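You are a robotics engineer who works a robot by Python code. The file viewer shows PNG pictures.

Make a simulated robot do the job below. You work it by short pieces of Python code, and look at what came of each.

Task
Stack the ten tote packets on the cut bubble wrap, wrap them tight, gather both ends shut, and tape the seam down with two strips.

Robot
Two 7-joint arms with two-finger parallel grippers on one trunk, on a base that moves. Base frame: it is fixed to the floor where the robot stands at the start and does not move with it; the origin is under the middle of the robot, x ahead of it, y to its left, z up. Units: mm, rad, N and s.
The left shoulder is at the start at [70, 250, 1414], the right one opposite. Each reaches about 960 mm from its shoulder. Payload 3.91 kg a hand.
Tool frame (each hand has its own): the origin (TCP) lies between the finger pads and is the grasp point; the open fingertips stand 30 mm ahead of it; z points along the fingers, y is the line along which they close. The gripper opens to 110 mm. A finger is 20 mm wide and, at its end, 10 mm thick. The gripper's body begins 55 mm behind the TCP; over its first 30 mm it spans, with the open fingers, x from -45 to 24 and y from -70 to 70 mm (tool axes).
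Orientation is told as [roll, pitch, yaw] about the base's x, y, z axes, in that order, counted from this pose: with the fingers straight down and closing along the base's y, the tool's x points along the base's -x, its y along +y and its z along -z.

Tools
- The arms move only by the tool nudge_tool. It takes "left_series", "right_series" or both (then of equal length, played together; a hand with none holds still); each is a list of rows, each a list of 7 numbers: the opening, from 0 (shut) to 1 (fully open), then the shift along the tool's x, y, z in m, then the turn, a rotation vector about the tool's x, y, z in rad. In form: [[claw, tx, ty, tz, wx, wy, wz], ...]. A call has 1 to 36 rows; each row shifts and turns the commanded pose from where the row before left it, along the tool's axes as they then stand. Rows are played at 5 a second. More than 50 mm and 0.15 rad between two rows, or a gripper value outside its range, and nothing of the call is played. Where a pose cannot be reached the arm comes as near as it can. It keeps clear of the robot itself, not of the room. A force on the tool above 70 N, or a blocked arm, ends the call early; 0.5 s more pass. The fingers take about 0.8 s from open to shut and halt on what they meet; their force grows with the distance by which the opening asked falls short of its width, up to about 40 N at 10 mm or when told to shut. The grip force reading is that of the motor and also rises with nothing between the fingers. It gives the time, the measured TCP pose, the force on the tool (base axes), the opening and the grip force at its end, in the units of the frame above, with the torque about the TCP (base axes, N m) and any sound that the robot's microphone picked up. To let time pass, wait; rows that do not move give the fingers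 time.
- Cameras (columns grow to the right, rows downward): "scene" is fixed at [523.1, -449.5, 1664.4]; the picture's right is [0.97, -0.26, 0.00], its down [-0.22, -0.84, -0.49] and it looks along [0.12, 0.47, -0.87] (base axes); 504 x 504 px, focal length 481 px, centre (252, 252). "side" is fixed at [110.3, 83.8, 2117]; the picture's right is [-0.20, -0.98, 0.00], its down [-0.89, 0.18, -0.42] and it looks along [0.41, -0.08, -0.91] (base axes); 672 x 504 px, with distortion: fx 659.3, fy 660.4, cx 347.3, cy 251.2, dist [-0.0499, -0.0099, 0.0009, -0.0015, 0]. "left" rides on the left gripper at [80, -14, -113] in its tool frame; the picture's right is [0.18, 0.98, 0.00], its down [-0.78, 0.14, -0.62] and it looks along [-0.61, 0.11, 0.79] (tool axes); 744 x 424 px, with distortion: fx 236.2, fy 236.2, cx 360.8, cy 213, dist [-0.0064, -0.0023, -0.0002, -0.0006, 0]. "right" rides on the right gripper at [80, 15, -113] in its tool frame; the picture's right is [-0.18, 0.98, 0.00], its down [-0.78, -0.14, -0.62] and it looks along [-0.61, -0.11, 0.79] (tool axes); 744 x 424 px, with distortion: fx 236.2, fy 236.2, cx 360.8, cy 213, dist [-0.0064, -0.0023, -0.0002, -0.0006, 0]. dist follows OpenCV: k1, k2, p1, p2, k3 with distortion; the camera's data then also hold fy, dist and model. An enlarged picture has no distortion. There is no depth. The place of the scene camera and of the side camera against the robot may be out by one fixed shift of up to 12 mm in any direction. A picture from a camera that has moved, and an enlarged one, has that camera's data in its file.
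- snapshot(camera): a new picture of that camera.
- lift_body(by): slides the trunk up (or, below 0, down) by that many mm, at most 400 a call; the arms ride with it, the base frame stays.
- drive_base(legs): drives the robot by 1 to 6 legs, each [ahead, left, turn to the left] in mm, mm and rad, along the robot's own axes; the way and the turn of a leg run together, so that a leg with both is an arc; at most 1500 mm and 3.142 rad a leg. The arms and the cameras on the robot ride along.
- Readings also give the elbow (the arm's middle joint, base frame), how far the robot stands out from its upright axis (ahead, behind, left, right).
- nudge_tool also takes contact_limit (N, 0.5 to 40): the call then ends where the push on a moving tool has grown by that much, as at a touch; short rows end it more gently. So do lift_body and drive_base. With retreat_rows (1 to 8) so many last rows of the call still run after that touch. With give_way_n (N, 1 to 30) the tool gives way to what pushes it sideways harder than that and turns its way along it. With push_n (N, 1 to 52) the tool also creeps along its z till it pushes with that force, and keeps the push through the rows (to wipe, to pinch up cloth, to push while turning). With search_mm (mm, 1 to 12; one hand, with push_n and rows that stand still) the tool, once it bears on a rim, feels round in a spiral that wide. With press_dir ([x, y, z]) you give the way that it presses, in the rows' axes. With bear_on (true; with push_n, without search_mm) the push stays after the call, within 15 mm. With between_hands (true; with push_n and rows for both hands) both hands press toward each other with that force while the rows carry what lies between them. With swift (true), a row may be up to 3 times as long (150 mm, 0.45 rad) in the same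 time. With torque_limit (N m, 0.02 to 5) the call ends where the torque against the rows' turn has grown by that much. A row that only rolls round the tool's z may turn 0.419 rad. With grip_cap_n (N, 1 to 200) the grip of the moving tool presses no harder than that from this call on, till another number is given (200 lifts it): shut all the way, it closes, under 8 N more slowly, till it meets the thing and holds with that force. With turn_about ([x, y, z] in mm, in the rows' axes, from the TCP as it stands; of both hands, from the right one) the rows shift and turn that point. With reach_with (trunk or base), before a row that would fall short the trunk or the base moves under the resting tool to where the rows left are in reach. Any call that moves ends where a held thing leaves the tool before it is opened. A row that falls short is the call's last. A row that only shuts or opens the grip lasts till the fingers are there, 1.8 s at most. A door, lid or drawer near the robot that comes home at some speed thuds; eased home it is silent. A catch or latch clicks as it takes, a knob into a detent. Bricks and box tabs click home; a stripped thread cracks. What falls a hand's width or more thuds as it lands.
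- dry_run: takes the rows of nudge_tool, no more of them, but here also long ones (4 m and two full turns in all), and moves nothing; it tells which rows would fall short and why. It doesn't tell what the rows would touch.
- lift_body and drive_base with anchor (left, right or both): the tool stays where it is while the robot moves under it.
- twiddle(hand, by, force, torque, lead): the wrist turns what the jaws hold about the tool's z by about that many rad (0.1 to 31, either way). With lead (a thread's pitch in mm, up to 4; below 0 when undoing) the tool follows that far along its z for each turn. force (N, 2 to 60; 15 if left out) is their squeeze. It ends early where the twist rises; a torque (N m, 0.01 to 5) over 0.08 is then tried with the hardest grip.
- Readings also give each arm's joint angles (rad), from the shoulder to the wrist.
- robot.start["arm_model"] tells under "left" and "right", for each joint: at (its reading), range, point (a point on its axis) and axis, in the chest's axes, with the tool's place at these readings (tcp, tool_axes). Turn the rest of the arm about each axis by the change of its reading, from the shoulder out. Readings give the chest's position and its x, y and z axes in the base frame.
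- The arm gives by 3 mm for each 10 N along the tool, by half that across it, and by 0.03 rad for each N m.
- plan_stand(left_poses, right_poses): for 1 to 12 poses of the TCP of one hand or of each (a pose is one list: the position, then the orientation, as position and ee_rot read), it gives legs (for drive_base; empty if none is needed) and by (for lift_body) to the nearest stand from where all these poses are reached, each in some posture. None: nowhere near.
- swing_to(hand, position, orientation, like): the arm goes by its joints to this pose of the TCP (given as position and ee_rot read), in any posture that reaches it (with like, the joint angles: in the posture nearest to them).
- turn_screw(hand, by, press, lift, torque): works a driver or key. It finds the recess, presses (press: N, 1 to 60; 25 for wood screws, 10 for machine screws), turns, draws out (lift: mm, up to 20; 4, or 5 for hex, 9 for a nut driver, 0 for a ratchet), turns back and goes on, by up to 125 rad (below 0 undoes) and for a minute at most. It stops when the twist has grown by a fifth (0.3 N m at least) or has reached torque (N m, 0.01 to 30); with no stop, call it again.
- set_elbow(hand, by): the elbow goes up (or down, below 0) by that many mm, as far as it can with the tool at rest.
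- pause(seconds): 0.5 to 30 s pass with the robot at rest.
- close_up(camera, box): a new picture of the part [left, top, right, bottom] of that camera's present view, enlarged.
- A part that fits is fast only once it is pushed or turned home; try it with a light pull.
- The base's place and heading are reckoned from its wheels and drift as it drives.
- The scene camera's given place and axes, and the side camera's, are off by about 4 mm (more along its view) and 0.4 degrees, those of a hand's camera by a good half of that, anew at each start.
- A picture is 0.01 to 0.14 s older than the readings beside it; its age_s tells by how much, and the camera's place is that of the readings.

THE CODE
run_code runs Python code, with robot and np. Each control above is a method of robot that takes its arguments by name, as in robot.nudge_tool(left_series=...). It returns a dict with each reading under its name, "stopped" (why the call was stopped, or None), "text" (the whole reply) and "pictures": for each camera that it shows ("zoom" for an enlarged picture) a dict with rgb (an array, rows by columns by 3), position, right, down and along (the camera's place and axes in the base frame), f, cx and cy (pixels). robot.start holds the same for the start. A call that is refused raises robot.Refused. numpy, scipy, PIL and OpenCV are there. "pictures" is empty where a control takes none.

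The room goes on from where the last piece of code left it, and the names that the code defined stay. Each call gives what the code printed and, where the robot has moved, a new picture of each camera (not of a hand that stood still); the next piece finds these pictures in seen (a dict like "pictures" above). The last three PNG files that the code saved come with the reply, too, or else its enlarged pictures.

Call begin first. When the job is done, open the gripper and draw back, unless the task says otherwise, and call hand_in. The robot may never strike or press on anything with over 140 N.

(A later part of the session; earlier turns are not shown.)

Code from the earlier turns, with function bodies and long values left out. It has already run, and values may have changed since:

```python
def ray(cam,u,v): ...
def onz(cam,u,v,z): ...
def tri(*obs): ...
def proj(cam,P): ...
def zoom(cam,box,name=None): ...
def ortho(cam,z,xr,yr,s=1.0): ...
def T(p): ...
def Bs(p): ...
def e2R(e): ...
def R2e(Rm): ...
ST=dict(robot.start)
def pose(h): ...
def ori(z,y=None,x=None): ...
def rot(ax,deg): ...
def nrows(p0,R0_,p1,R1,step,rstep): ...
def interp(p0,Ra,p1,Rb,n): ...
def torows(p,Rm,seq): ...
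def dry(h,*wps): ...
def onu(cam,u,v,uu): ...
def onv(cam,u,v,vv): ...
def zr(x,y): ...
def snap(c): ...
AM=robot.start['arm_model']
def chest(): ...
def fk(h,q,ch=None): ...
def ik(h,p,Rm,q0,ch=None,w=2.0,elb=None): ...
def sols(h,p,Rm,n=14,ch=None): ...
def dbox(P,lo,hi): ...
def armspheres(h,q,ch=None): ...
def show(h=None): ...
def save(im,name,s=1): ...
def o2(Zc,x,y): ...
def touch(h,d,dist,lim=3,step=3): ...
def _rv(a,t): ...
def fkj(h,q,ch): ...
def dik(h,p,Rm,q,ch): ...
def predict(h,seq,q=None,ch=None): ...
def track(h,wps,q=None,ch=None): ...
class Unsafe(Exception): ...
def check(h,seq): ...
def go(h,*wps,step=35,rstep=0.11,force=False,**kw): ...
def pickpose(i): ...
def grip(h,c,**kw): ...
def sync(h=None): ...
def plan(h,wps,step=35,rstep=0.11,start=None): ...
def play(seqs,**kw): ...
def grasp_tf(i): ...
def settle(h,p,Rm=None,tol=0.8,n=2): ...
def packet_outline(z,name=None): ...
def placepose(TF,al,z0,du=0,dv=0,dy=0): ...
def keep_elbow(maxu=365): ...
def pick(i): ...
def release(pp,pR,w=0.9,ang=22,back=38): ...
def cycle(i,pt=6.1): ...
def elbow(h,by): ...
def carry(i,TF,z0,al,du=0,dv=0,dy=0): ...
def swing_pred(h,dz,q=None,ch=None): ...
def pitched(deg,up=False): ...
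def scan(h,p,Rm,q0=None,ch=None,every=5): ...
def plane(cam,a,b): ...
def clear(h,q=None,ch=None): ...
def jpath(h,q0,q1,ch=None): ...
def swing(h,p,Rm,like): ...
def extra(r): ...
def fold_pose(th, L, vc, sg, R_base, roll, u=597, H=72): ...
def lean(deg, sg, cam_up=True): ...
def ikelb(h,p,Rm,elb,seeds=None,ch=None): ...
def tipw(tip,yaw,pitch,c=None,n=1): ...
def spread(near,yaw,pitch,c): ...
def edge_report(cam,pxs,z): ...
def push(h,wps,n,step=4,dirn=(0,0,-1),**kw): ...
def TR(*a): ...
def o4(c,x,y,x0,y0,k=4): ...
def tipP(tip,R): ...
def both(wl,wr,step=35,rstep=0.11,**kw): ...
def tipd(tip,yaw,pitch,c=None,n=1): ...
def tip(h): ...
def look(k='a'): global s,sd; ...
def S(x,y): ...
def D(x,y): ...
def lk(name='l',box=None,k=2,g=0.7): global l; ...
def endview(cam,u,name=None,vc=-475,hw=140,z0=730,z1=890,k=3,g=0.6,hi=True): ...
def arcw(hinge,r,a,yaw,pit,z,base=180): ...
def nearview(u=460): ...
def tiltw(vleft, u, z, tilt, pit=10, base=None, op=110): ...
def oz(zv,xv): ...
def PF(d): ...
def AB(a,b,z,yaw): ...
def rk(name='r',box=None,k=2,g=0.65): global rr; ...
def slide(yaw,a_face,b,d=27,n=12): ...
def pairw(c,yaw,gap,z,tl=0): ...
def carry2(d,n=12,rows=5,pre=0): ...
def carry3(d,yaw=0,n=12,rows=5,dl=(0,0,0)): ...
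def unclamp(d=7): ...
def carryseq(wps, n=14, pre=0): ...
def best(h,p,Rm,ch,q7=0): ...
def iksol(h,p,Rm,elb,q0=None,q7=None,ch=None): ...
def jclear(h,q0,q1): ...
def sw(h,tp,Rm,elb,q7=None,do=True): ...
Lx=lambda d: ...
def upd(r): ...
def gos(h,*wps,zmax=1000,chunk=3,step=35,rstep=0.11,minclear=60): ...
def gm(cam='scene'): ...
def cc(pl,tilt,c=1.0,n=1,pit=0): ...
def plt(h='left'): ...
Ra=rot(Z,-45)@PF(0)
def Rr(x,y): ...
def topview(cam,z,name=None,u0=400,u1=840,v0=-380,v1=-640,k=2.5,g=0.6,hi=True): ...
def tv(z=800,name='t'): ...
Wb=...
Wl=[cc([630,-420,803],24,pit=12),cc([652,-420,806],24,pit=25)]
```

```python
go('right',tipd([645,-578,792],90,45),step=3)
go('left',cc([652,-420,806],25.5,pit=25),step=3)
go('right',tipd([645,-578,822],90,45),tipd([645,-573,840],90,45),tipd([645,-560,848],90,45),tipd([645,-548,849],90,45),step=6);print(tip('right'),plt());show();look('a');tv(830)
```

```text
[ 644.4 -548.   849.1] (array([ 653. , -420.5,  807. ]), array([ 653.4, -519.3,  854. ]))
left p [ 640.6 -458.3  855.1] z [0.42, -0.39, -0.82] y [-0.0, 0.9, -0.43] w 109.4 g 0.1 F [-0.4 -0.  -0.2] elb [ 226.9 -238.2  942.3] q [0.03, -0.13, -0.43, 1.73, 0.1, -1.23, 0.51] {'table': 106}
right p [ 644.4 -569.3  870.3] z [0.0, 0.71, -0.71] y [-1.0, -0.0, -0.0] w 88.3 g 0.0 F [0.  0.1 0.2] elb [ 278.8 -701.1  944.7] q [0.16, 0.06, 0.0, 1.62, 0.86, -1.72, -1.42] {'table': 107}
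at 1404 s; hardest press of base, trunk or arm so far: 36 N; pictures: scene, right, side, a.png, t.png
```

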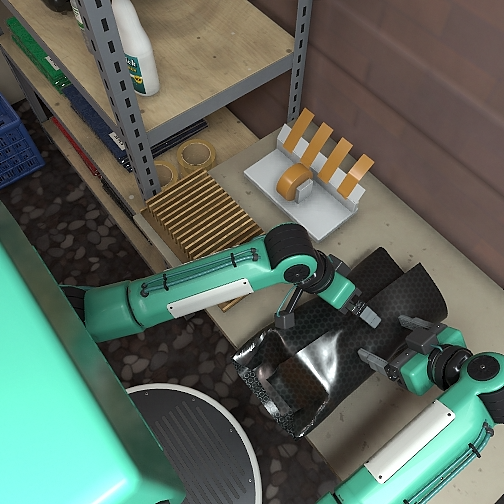

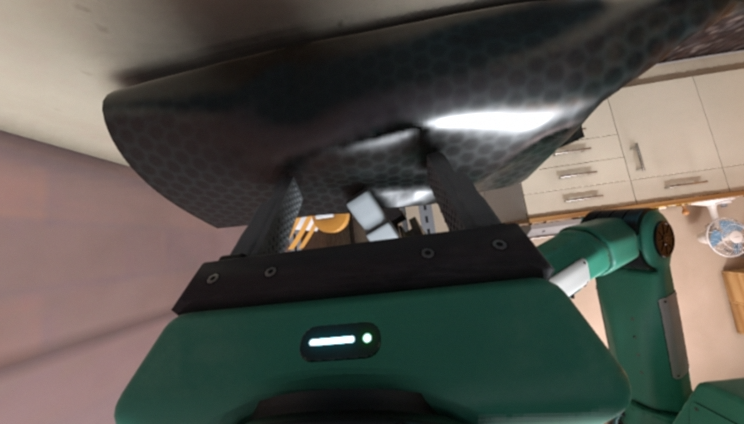

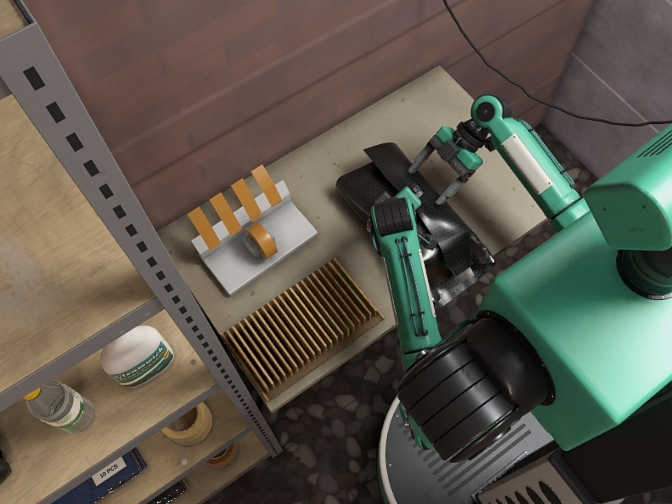

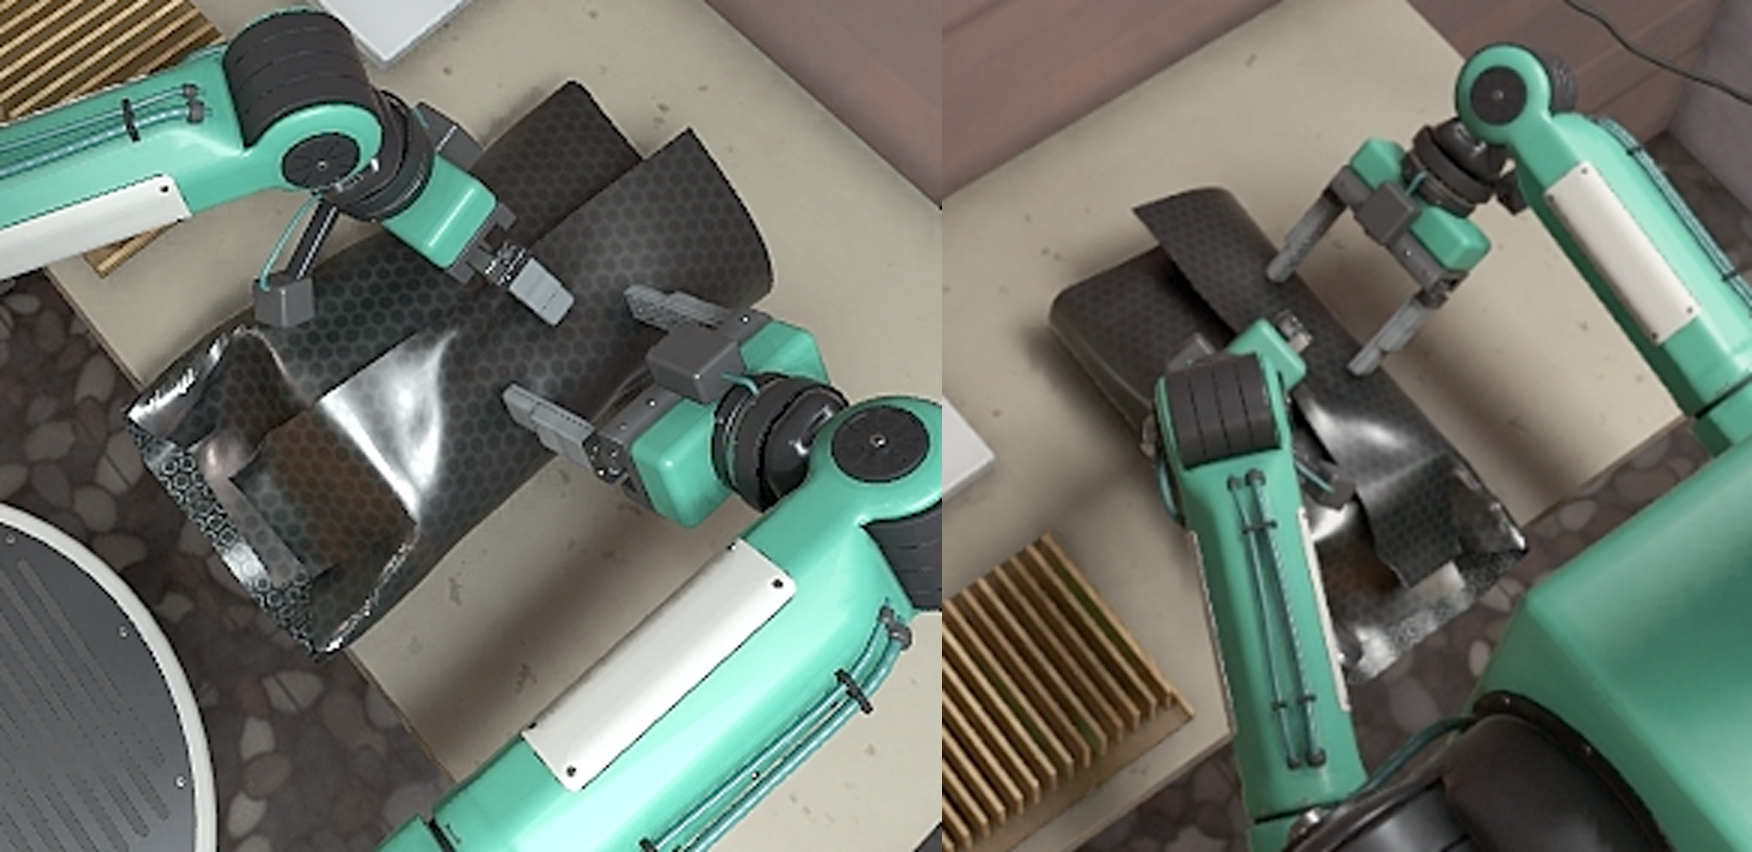

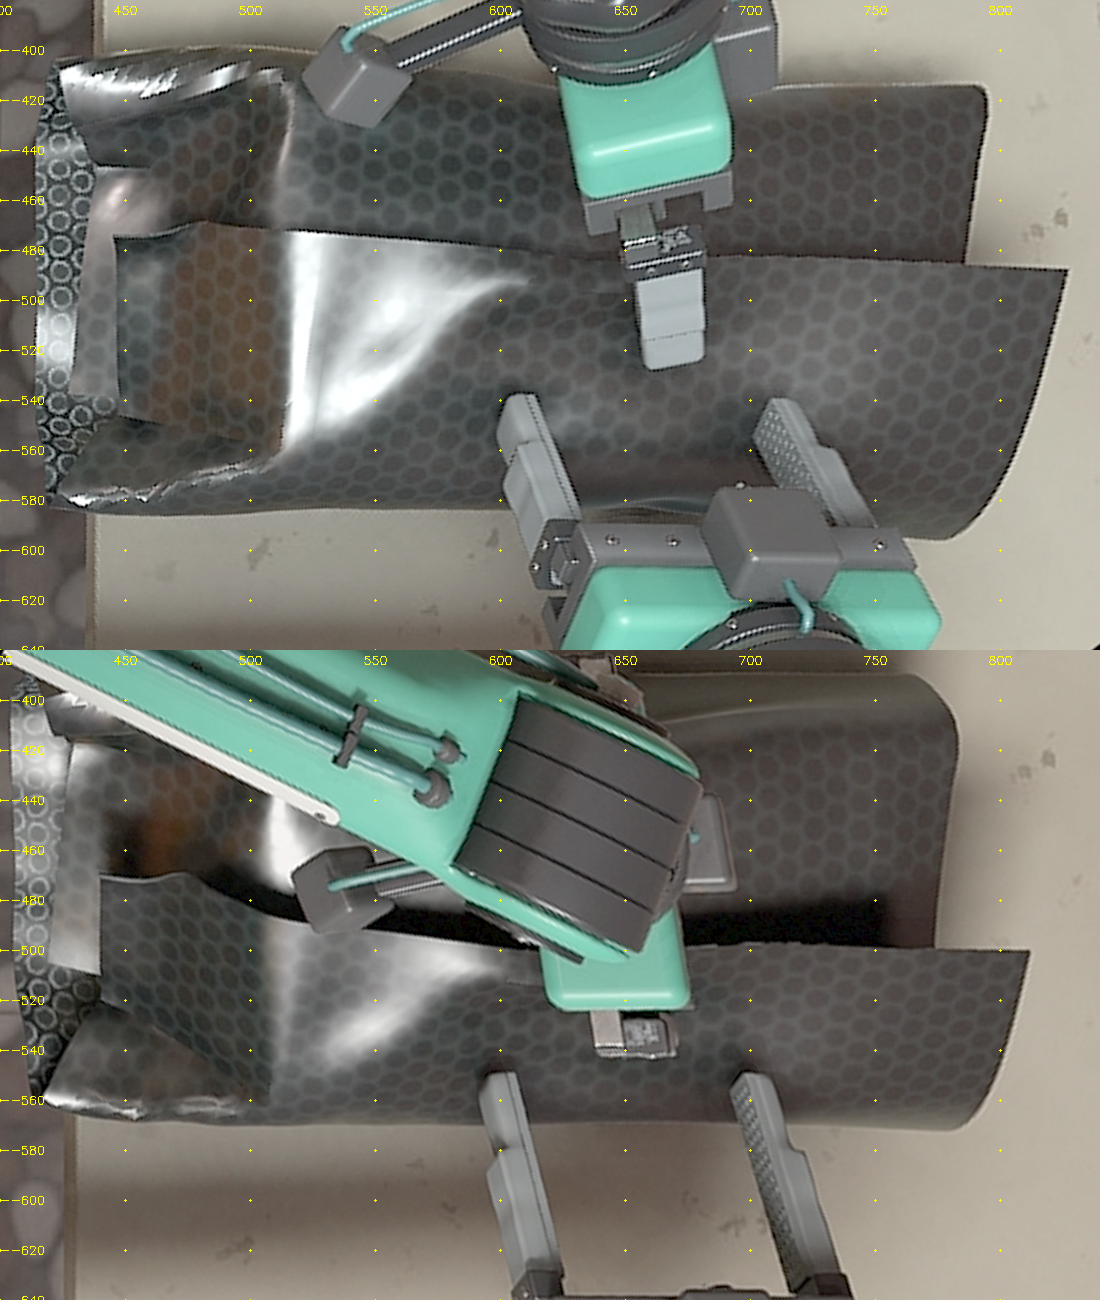

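```python
go('right',tipd([645,-548,845],90,45),tipd([645,-539,845],90,45),step=3);print(tip('right'),T(ST['right_force']))
go('right',tipd([645,-538,848],90,45),step=3)
go('left',cc([652,-420,802],22.5,pit=25),step=3,rstep=0.03);print(plt(),T(ST['left_force']))
go('right',tipd([645,-548,865],90,45),tipd([680,-590,890],90,60),step=20);show();look('a');tv(830)
```

```text
[ 645.2 -537.8  845.2] [-0.4 -0.1  3. ]
(array([ 652.9, -420.6,  801.9]), array([ 653. , -521.8,  844.4])) [-0.4  0.2  0.6]
left p [ 640.2 -460.7  848.1] z [0.42, -0.35, -0.83] y [-0.0, 0.92, -0.39] w 109.8 g 0.0 F [ 0.1 -0.4  1.1] elb [ 228.9 -235.3  940.9] q [0.04, -0.13, -0.45, 1.72, 0.04, -1.24, 0.52] {'table': 104}
right p [ 678.5 -605.9  915.6] z [-0.0, 0.5, -0.87] y [-1.0, 0.01, 0.0] w 88.3 g 0.1 F [ 0.2 -0.5  0.2] elb [ 329.2 -751.8  967.1] q [0.3, 0.19, -0.14, 1.67, 0.77, -1.81, -1.24] {'cable': 105}
at 1409 s; hardest press of base, trunk or arm so far: 36 N; pictures: scene, right, left, side, a.png, t.png
```

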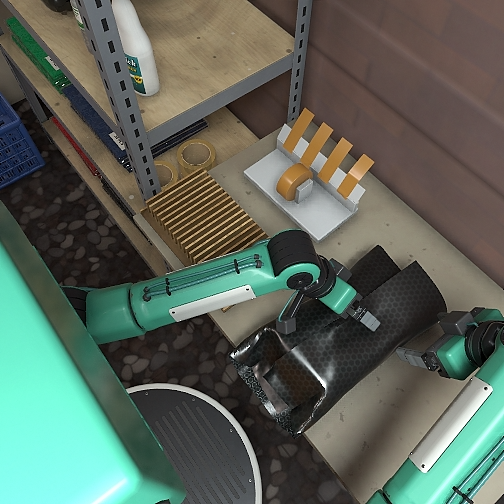

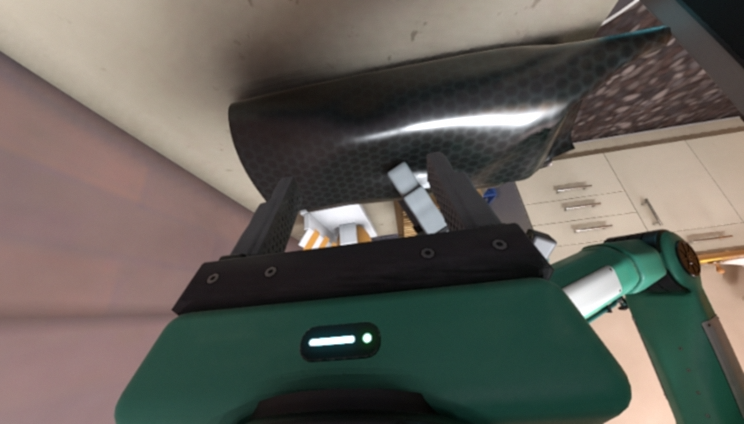

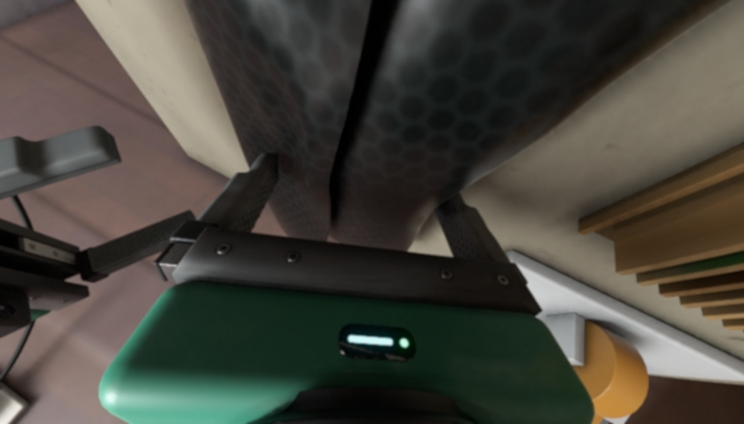

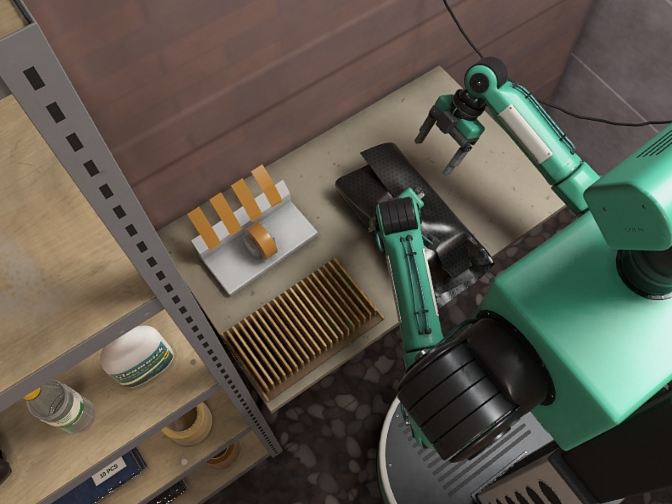

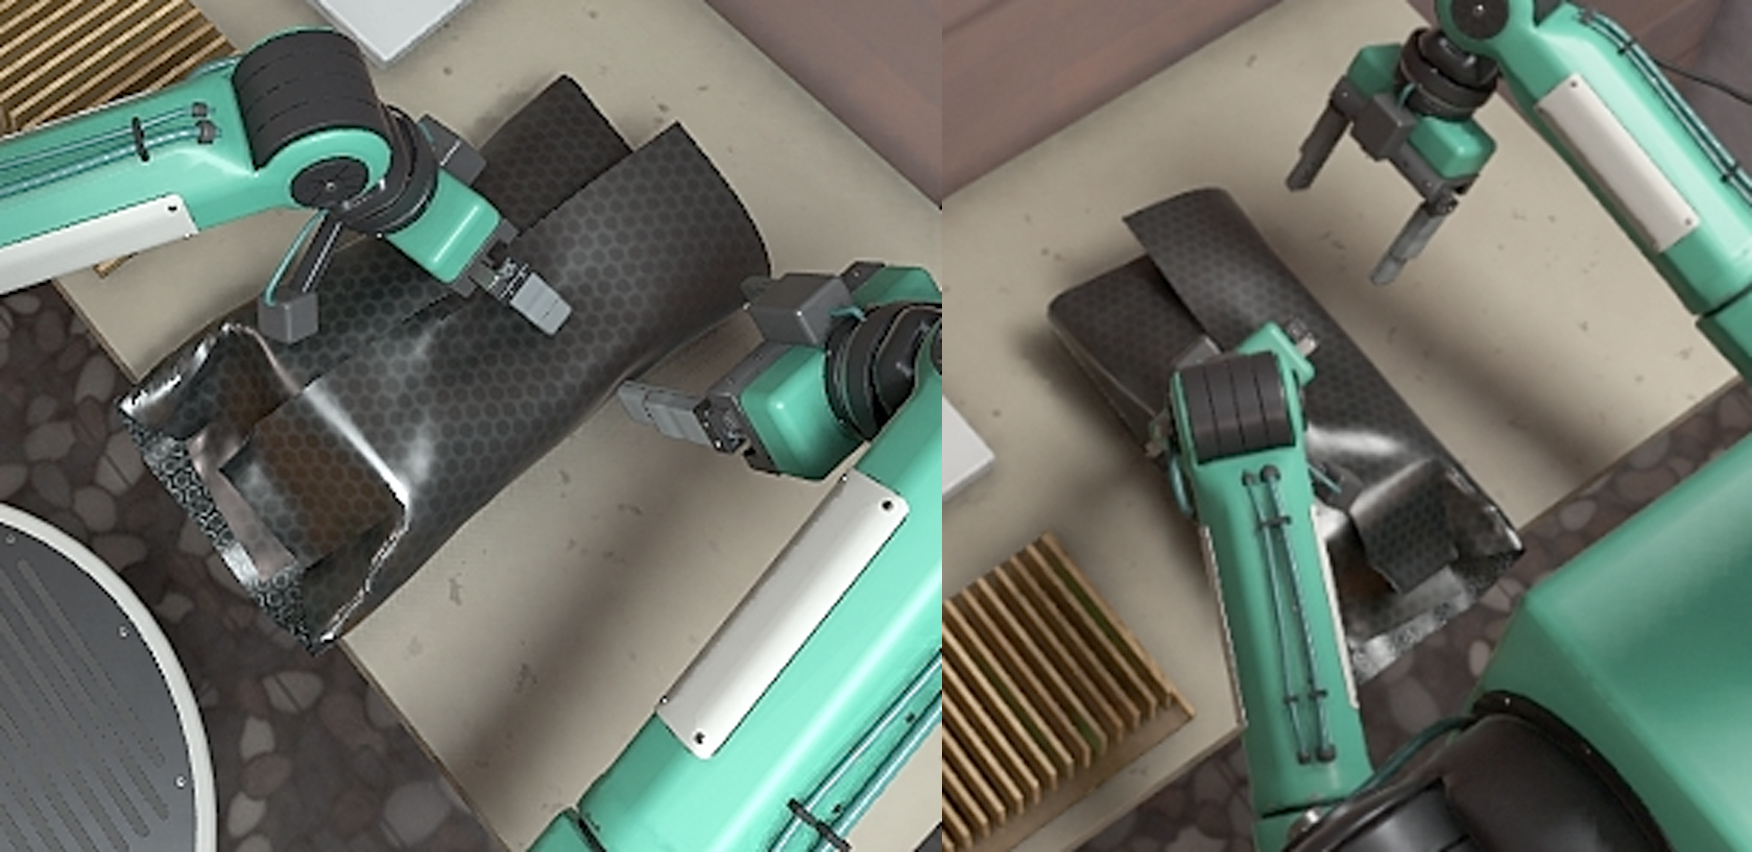

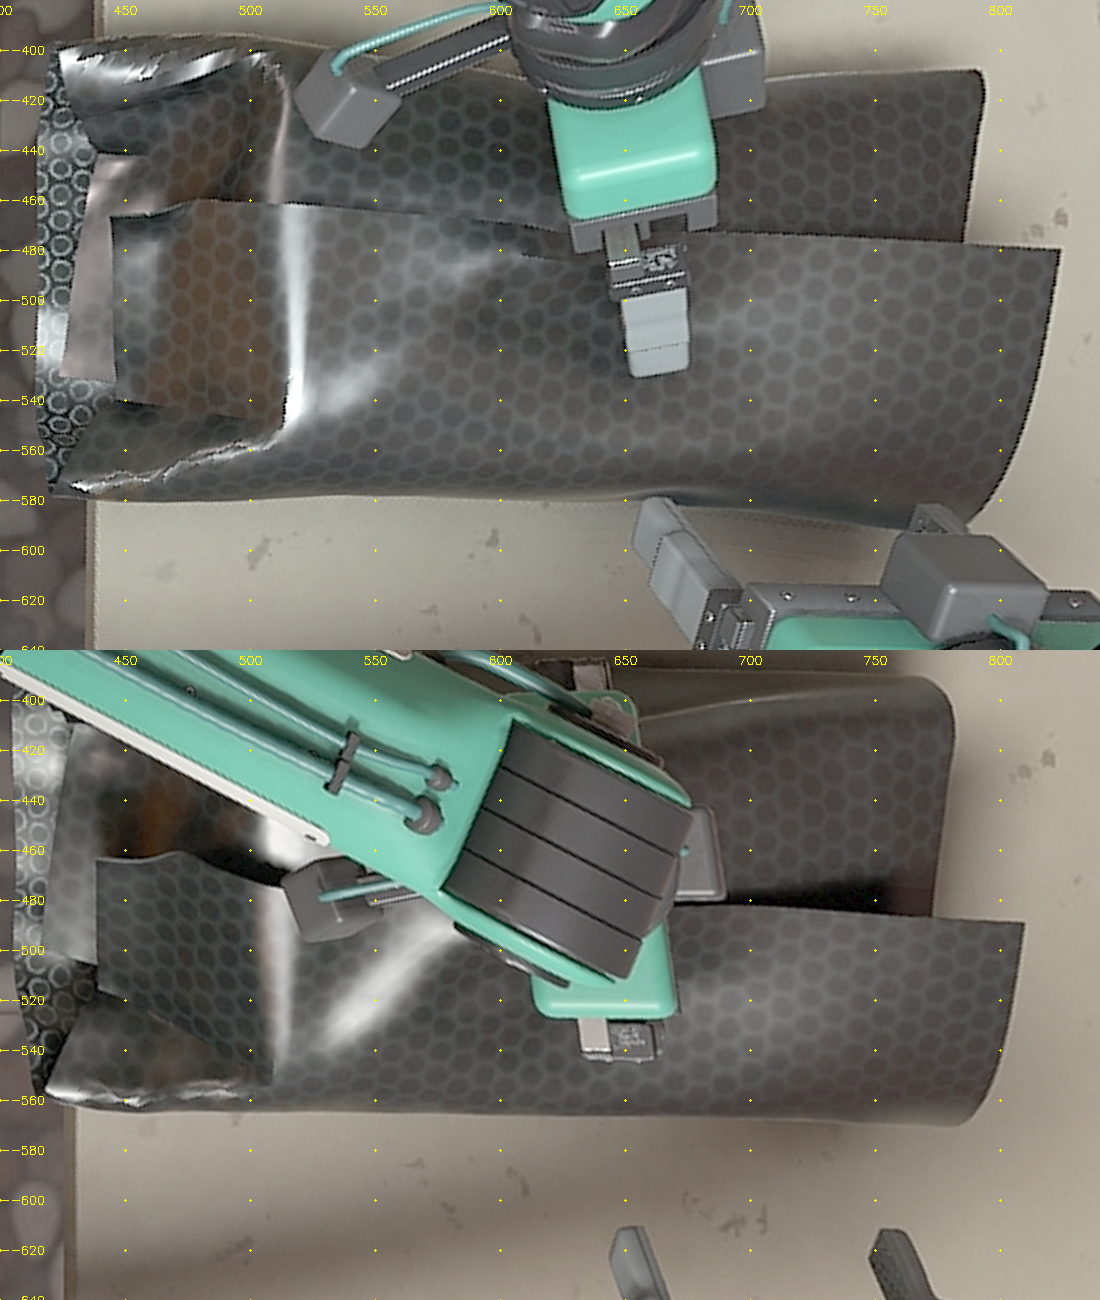

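```python
print(np.array(AM['right']['range']).round(2).tolist())
Rf=PF(-18)
Wf=[(tipP([720,-590,900],Ra),Ra,0.55),(tipP([755,-540,890],PF(-10)),PF(-10),0.55),(tipP([752,-500,878],Rf),Rf,0.55)]
Wd=[(tipP([748,-498,835],Rf),Rf),(tipP([738,-496,800],Rf),Rf),(tipP([728,-495,784],Rf),Rf)]
q=track('right',Wf);q=track('right',Wd,q=q)
```

```text
[[-1.15, 2.97], [-0.4, 2.57], [-2.57, 2.57], [0.03, 2.51], [-2.86, 2.86], [-2.01, 2.01], [-3.0, 3.0]]
   [ 720. -590.  930.] err 0.0 [0.59, 0.29, -0.61, 1.56, 0.57, -1.88, -1.75] elb [ 420.3 -784.9 1022.6] wr [ 720. -590. 1120.] {'cable': 102}
   [ 760.2 -540.   919.5] err 0.0 [0.81, 0.2, -0.8, 1.21, 0.77, -1.85, -2.49] elb [ 487.3 -746.3 1071.9] wr [ 793.2 -540.1 1106.7] {'cable': 105, 'wall': 54}
   [ 761.3 -500.   906.5] err 0.0 [0.86, 0.08, -0.81, 0.98, 0.81, -1.88, -2.52] elb [ 506.  -696.8 1085.8] wr [ 820.  -500.1 1087.2] {'wall': 40}
   [ 757.3 -498.   863.5] err 0.0 [0.84, 0.06, -0.83, 0.9, 0.79, -1.79, -2.55] elb [ 499.5 -687.9 1077.5] wr [ 816.  -498.1 1044.2] {'wall': 42}
   [ 747.3 -496.   828.5] err 0.3 [0.81, 0.04, -0.85, 0.85, 0.77, -1.72, -2.57] elb [ 491.1 -682.5 1067.7] wr [ 806.  -496.1 1009.2] {'wall': 49, 'table': 113}
   [ 737.3 -495.   812.5] err 0.3 [0.78, 0.05, -0.86, 0.86, 0.76, -1.7, -2.57] elb [ 483.7 -683.5 1059.6] wr [ 795.8 -495.1  993.4] {'table': 97, 'wall': 64}
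at 1409 s; hardest press of base, trunk or arm so far: 36 N; pictures: none, as the robot has not moved
```

```python
gos('right',*Wf,step=25,chunk=4,zmax=1120);show();look('a');rk()
```

```text
left p [ 639.9 -460.6  848.2] z [0.42, -0.35, -0.83] y [-0.0, 0.92, -0.39] w 109.8 g 0.1 F [0.7 0.3 0.4] elb [ 227.2 -238.3  941.2] q [0.03, -0.13, -0.45, 1.72, 0.04, -1.24, 0.52] {'table': 105}
right p [ 761.3 -498.6  906.8] z [-0.31, 0.0, -0.95] y [-0.0, -1.0, -0.0] w 60.1 g 0.1 F [0.9 0.  0.2] elb [ 512.6 -706.4 1095.6] q [0.88, 0.11, -0.88, 1.0, 0.89, -1.85, -2.48] {'wall': 42}
at 1416 s; hardest press of base, trunk or arm so far: 36 N; pictures: scene, right, side, a.png, r.png
```

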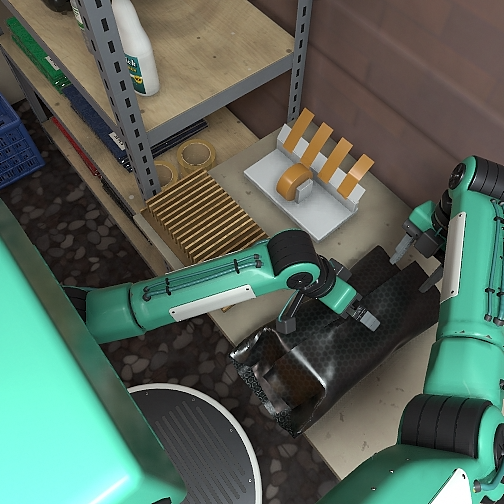

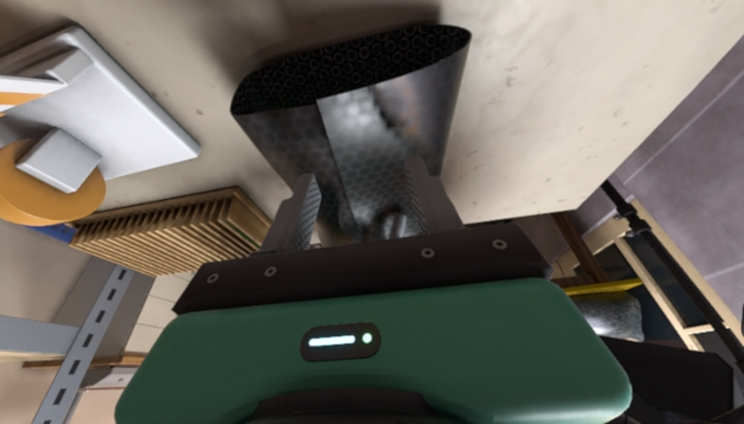

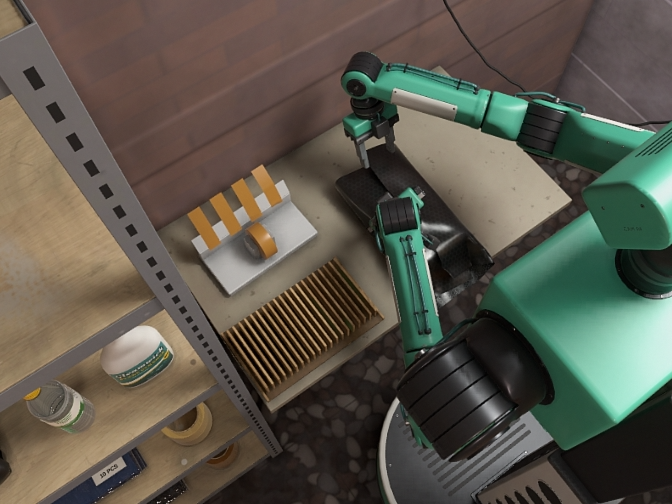

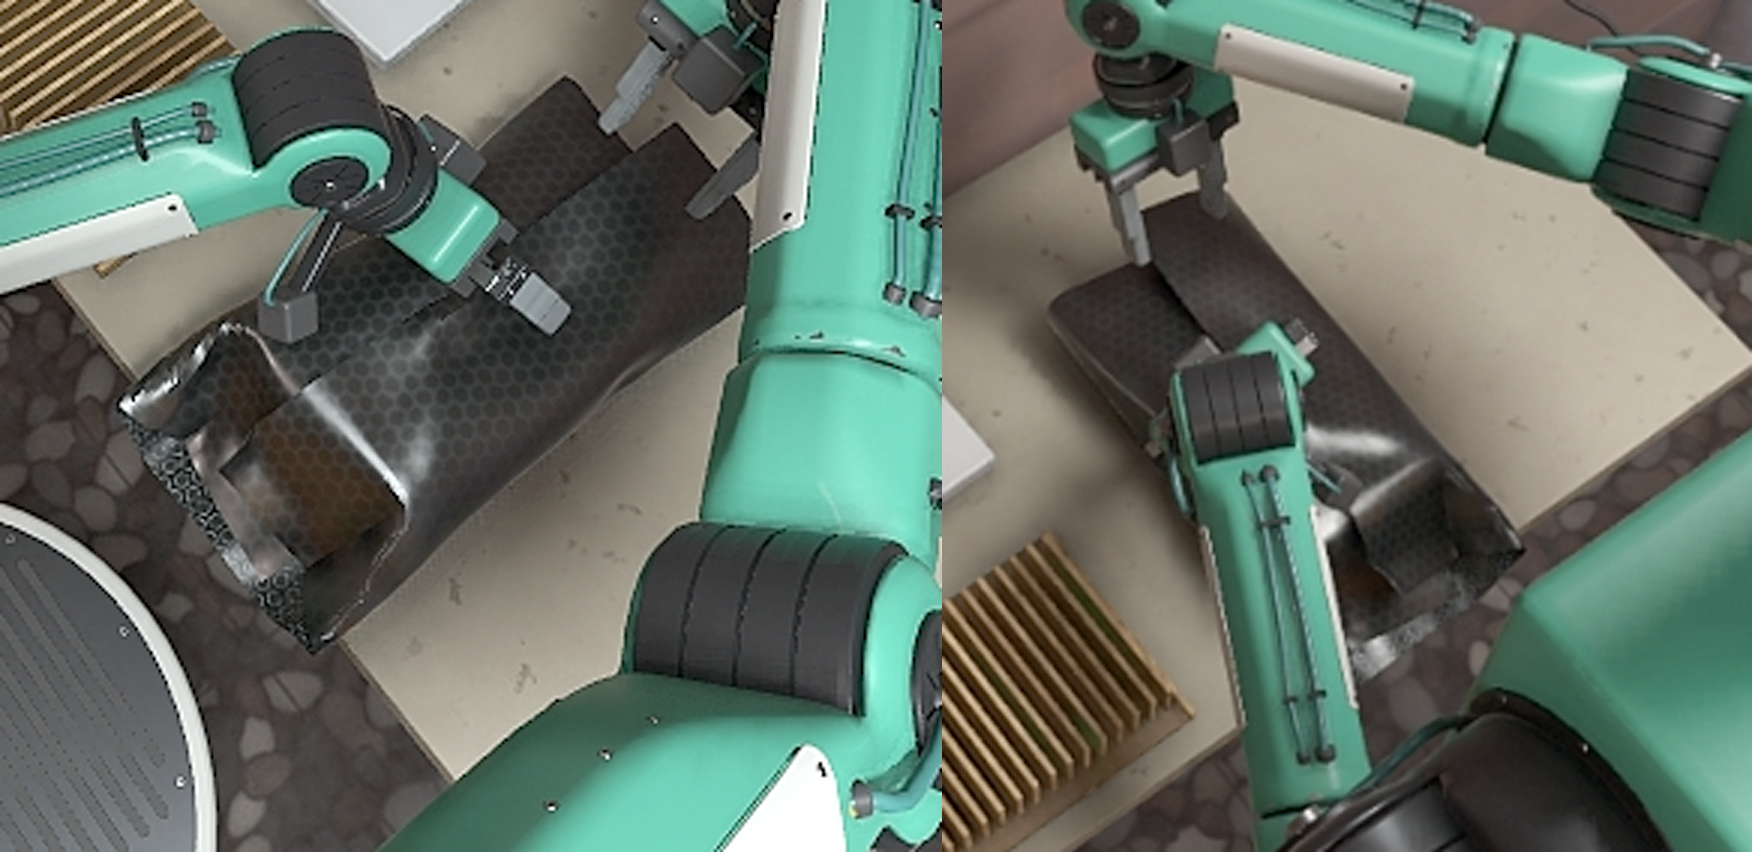

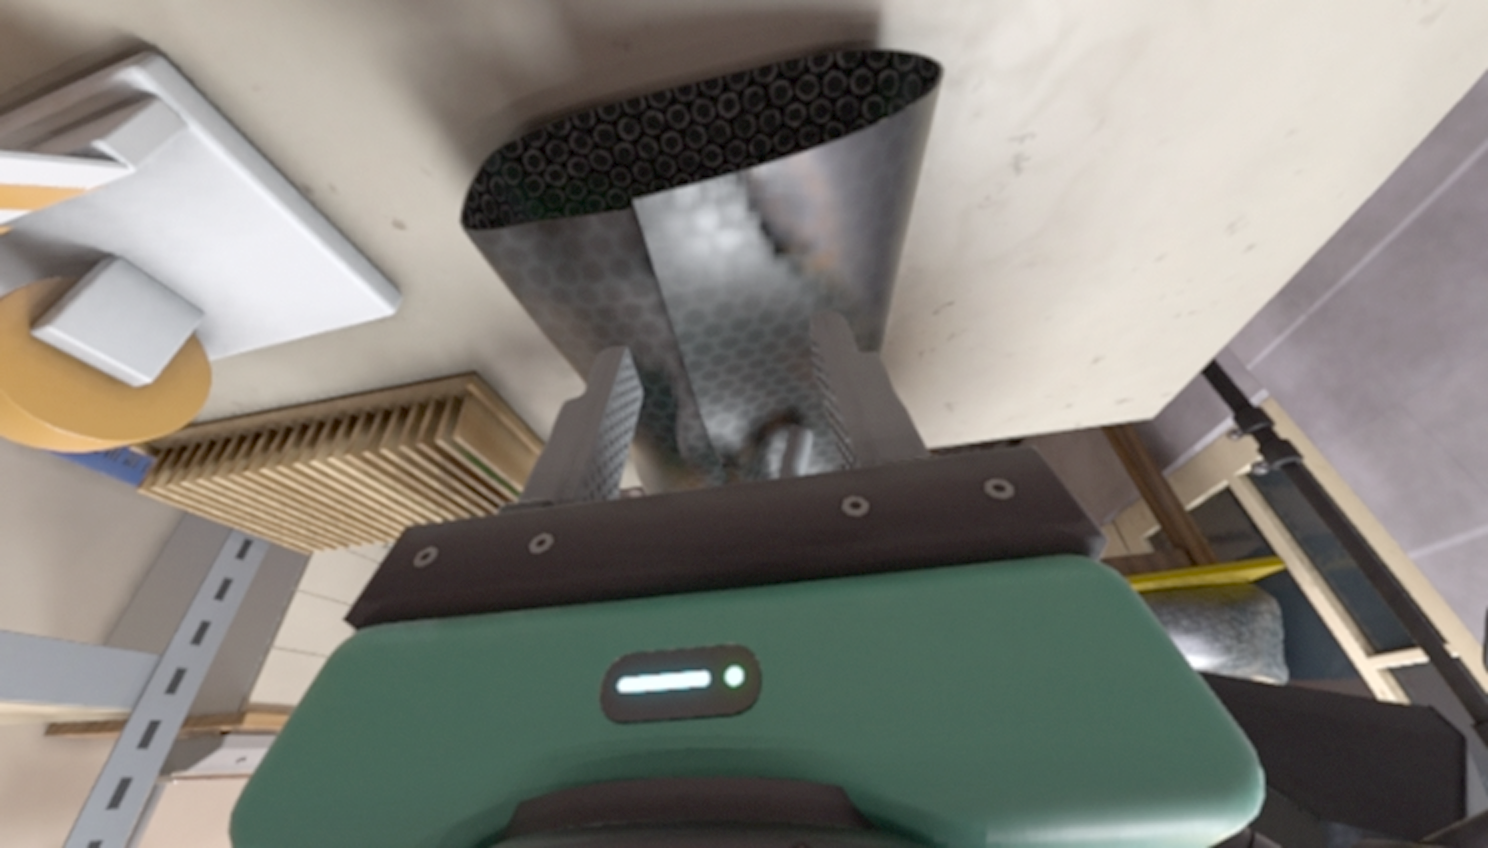

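```python
go('right',(tipP([752,-511,865],Rf),Rf,0.36,2),step=15)
r=go('right',(tipP([750,-511,835],Rf),Rf),(tipP([745,-510,812],Rf),Rf),step=5,contact_limit=8);print(tip('right'));show();look('a');rk()
```

```text
[ 745.1 -510.1  813.5]
left p [ 640.1 -460.2  848.1] z [0.42, -0.35, -0.83] y [-0.0, 0.92, -0.39] w 109.8 g 0.2 F [-0.6  0.4  1.1] elb [ 227.2 -238.3  941.2] q [0.03, -0.13, -0.45, 1.72, 0.04, -1.24, 0.52] {'table': 105}
right p [ 754.4 -510.2  842. ] z [-0.31, 0.0, -0.95] y [0.0, -1.0, -0.0] w 39.2 g 0.1 F [-0.5  0.   0.6] elb [ 496.1 -703.3 1076.6] q [0.84, 0.1, -0.91, 0.9, 0.86, -1.73, -2.56] {'wall': 49}
at 1421 s; hardest press of base, trunk or arm so far: 36 N; pictures: scene, right, side, a.png, r.png
```

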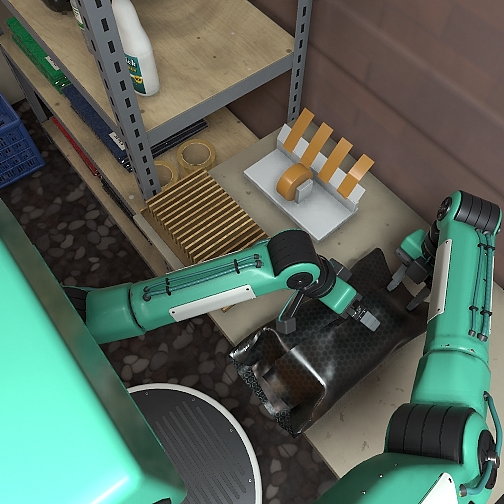

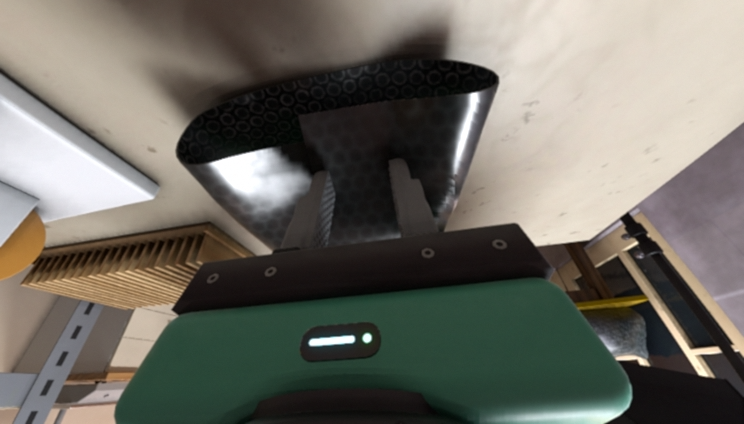

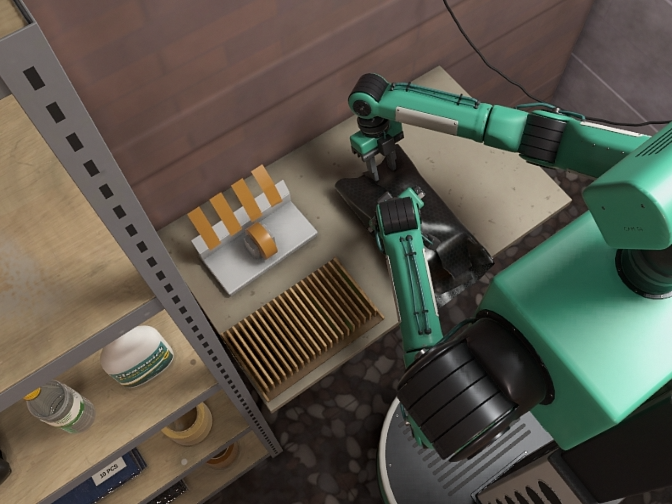

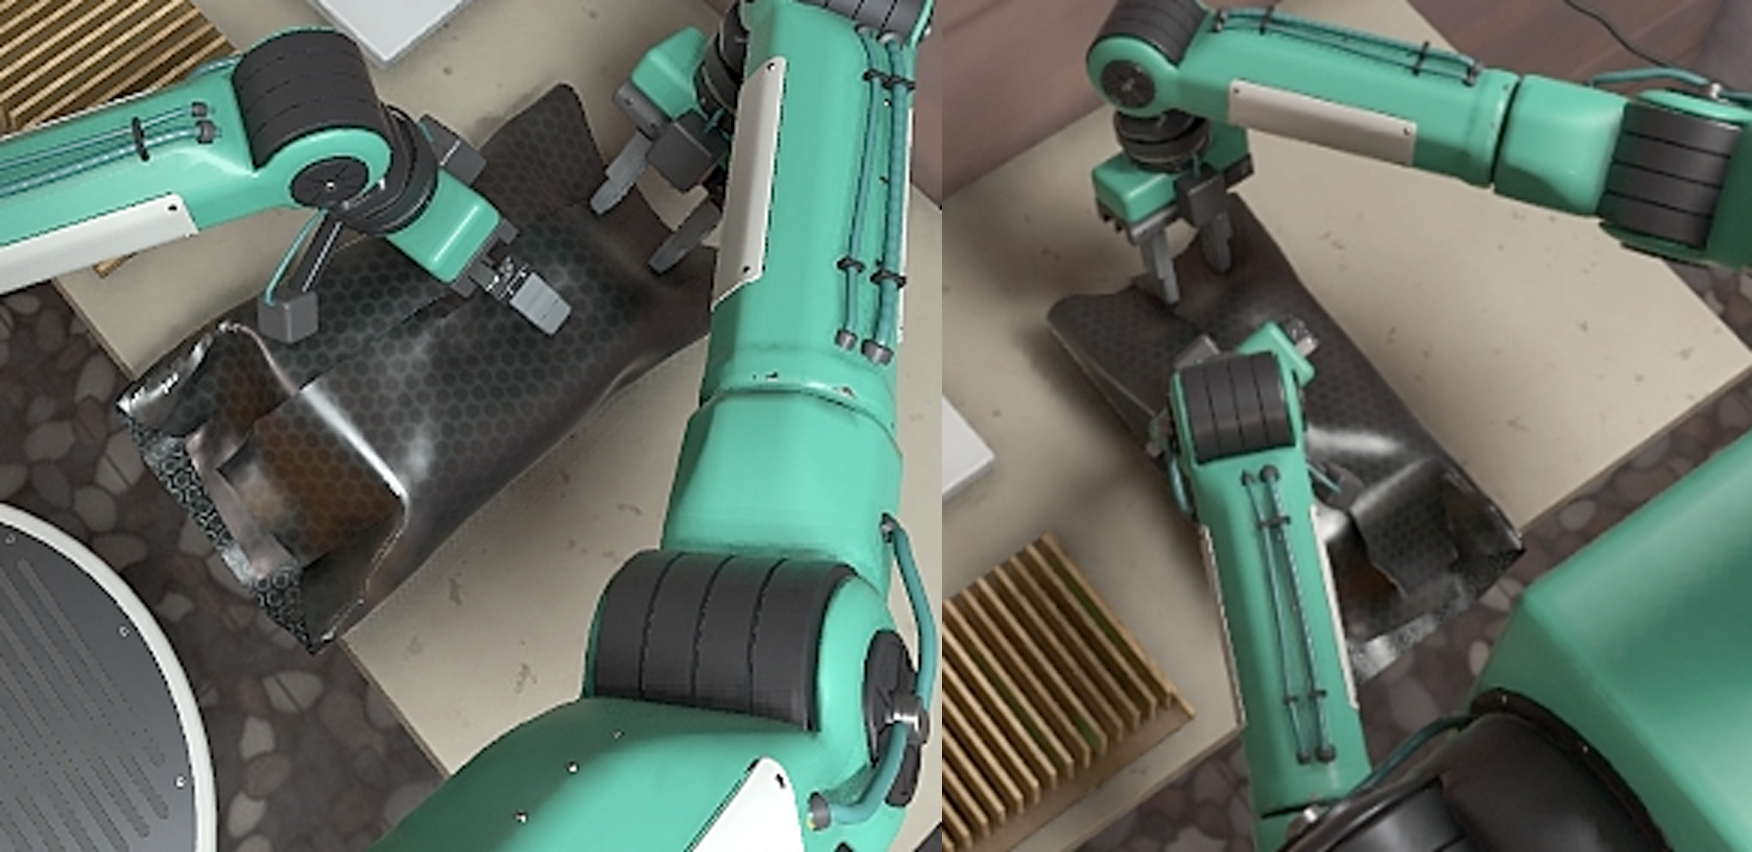

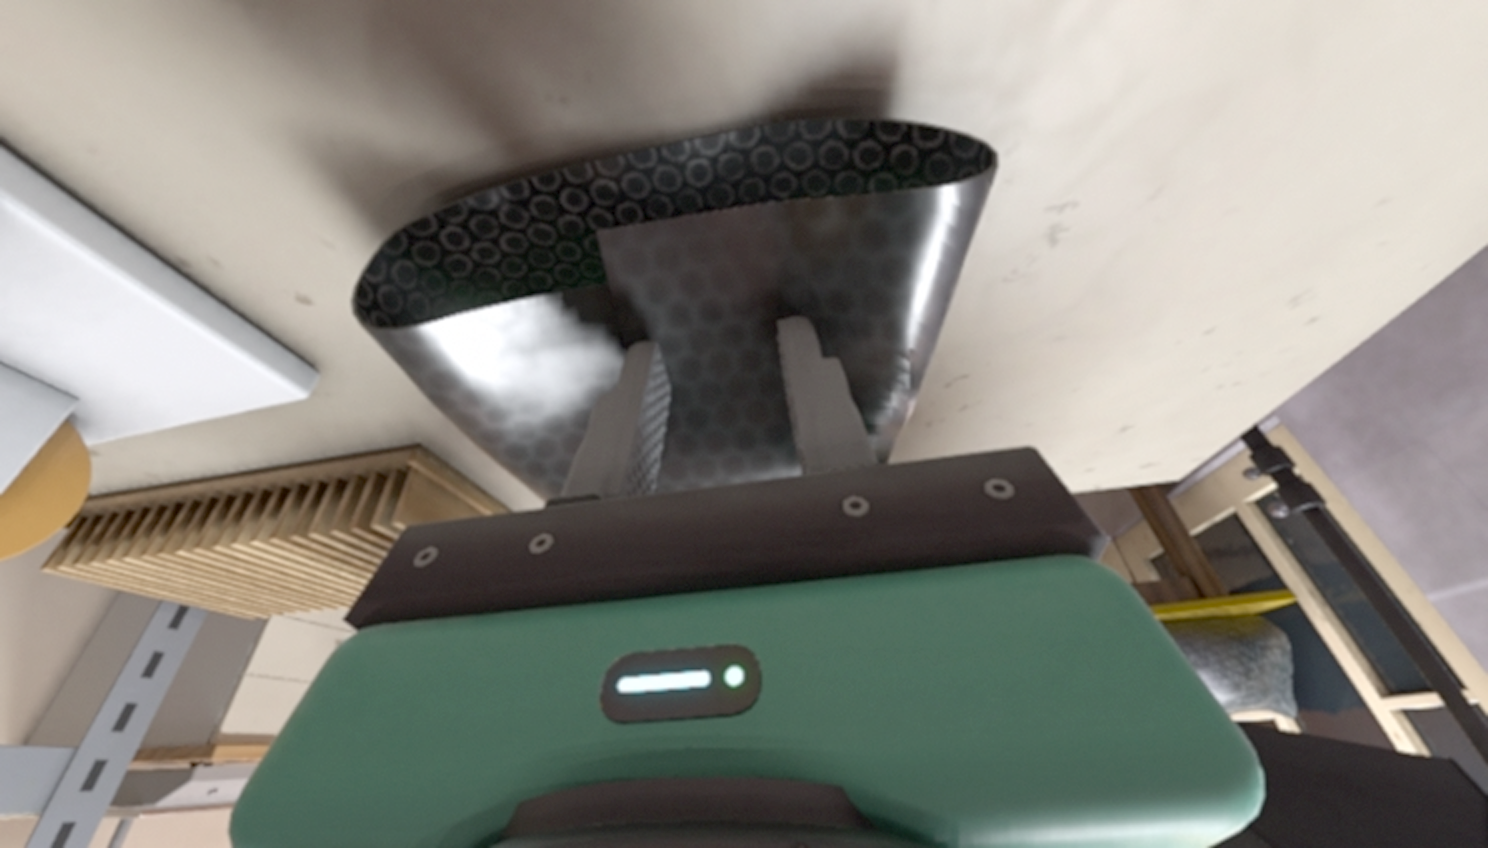

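```python
r=go('right',(tipP([738,-506,795],Rf),Rf),(tipP([731,-502,783],Rf),Rf),step=4,contact_limit=7);print(tip('right'));show();look('a');rk()
```

```text
[ 733.8 -503.1  782.6]
left p [ 640.1 -460.1  848.1] z [0.42, -0.35, -0.83] y [-0.0, 0.92, -0.39] w 109.8 g 0.4 F [ 0.3 -0.   0.7] elb [ 227.2 -238.3  941.2] q [0.03, -0.13, -0.45, 1.72, 0.04, -1.24, 0.52] {'table': 105}
right p [ 743.2 -503.2  811.1] z [-0.31, 0.0, -0.95] y [-0.0, -1.0, -0.0] w 39.2 g 0.0 F [ 0.1 -0.3 -0.1] elb [ 490.  -696.6 1070.8] q [0.8, 0.08, -0.92, 0.87, 0.84, -1.68, -2.55] {'table': 100, 'wall': 62}
at 1423 s; hardest press of base, trunk or arm so far: 36 N; pictures: scene, right, side, a.png, r.png
```

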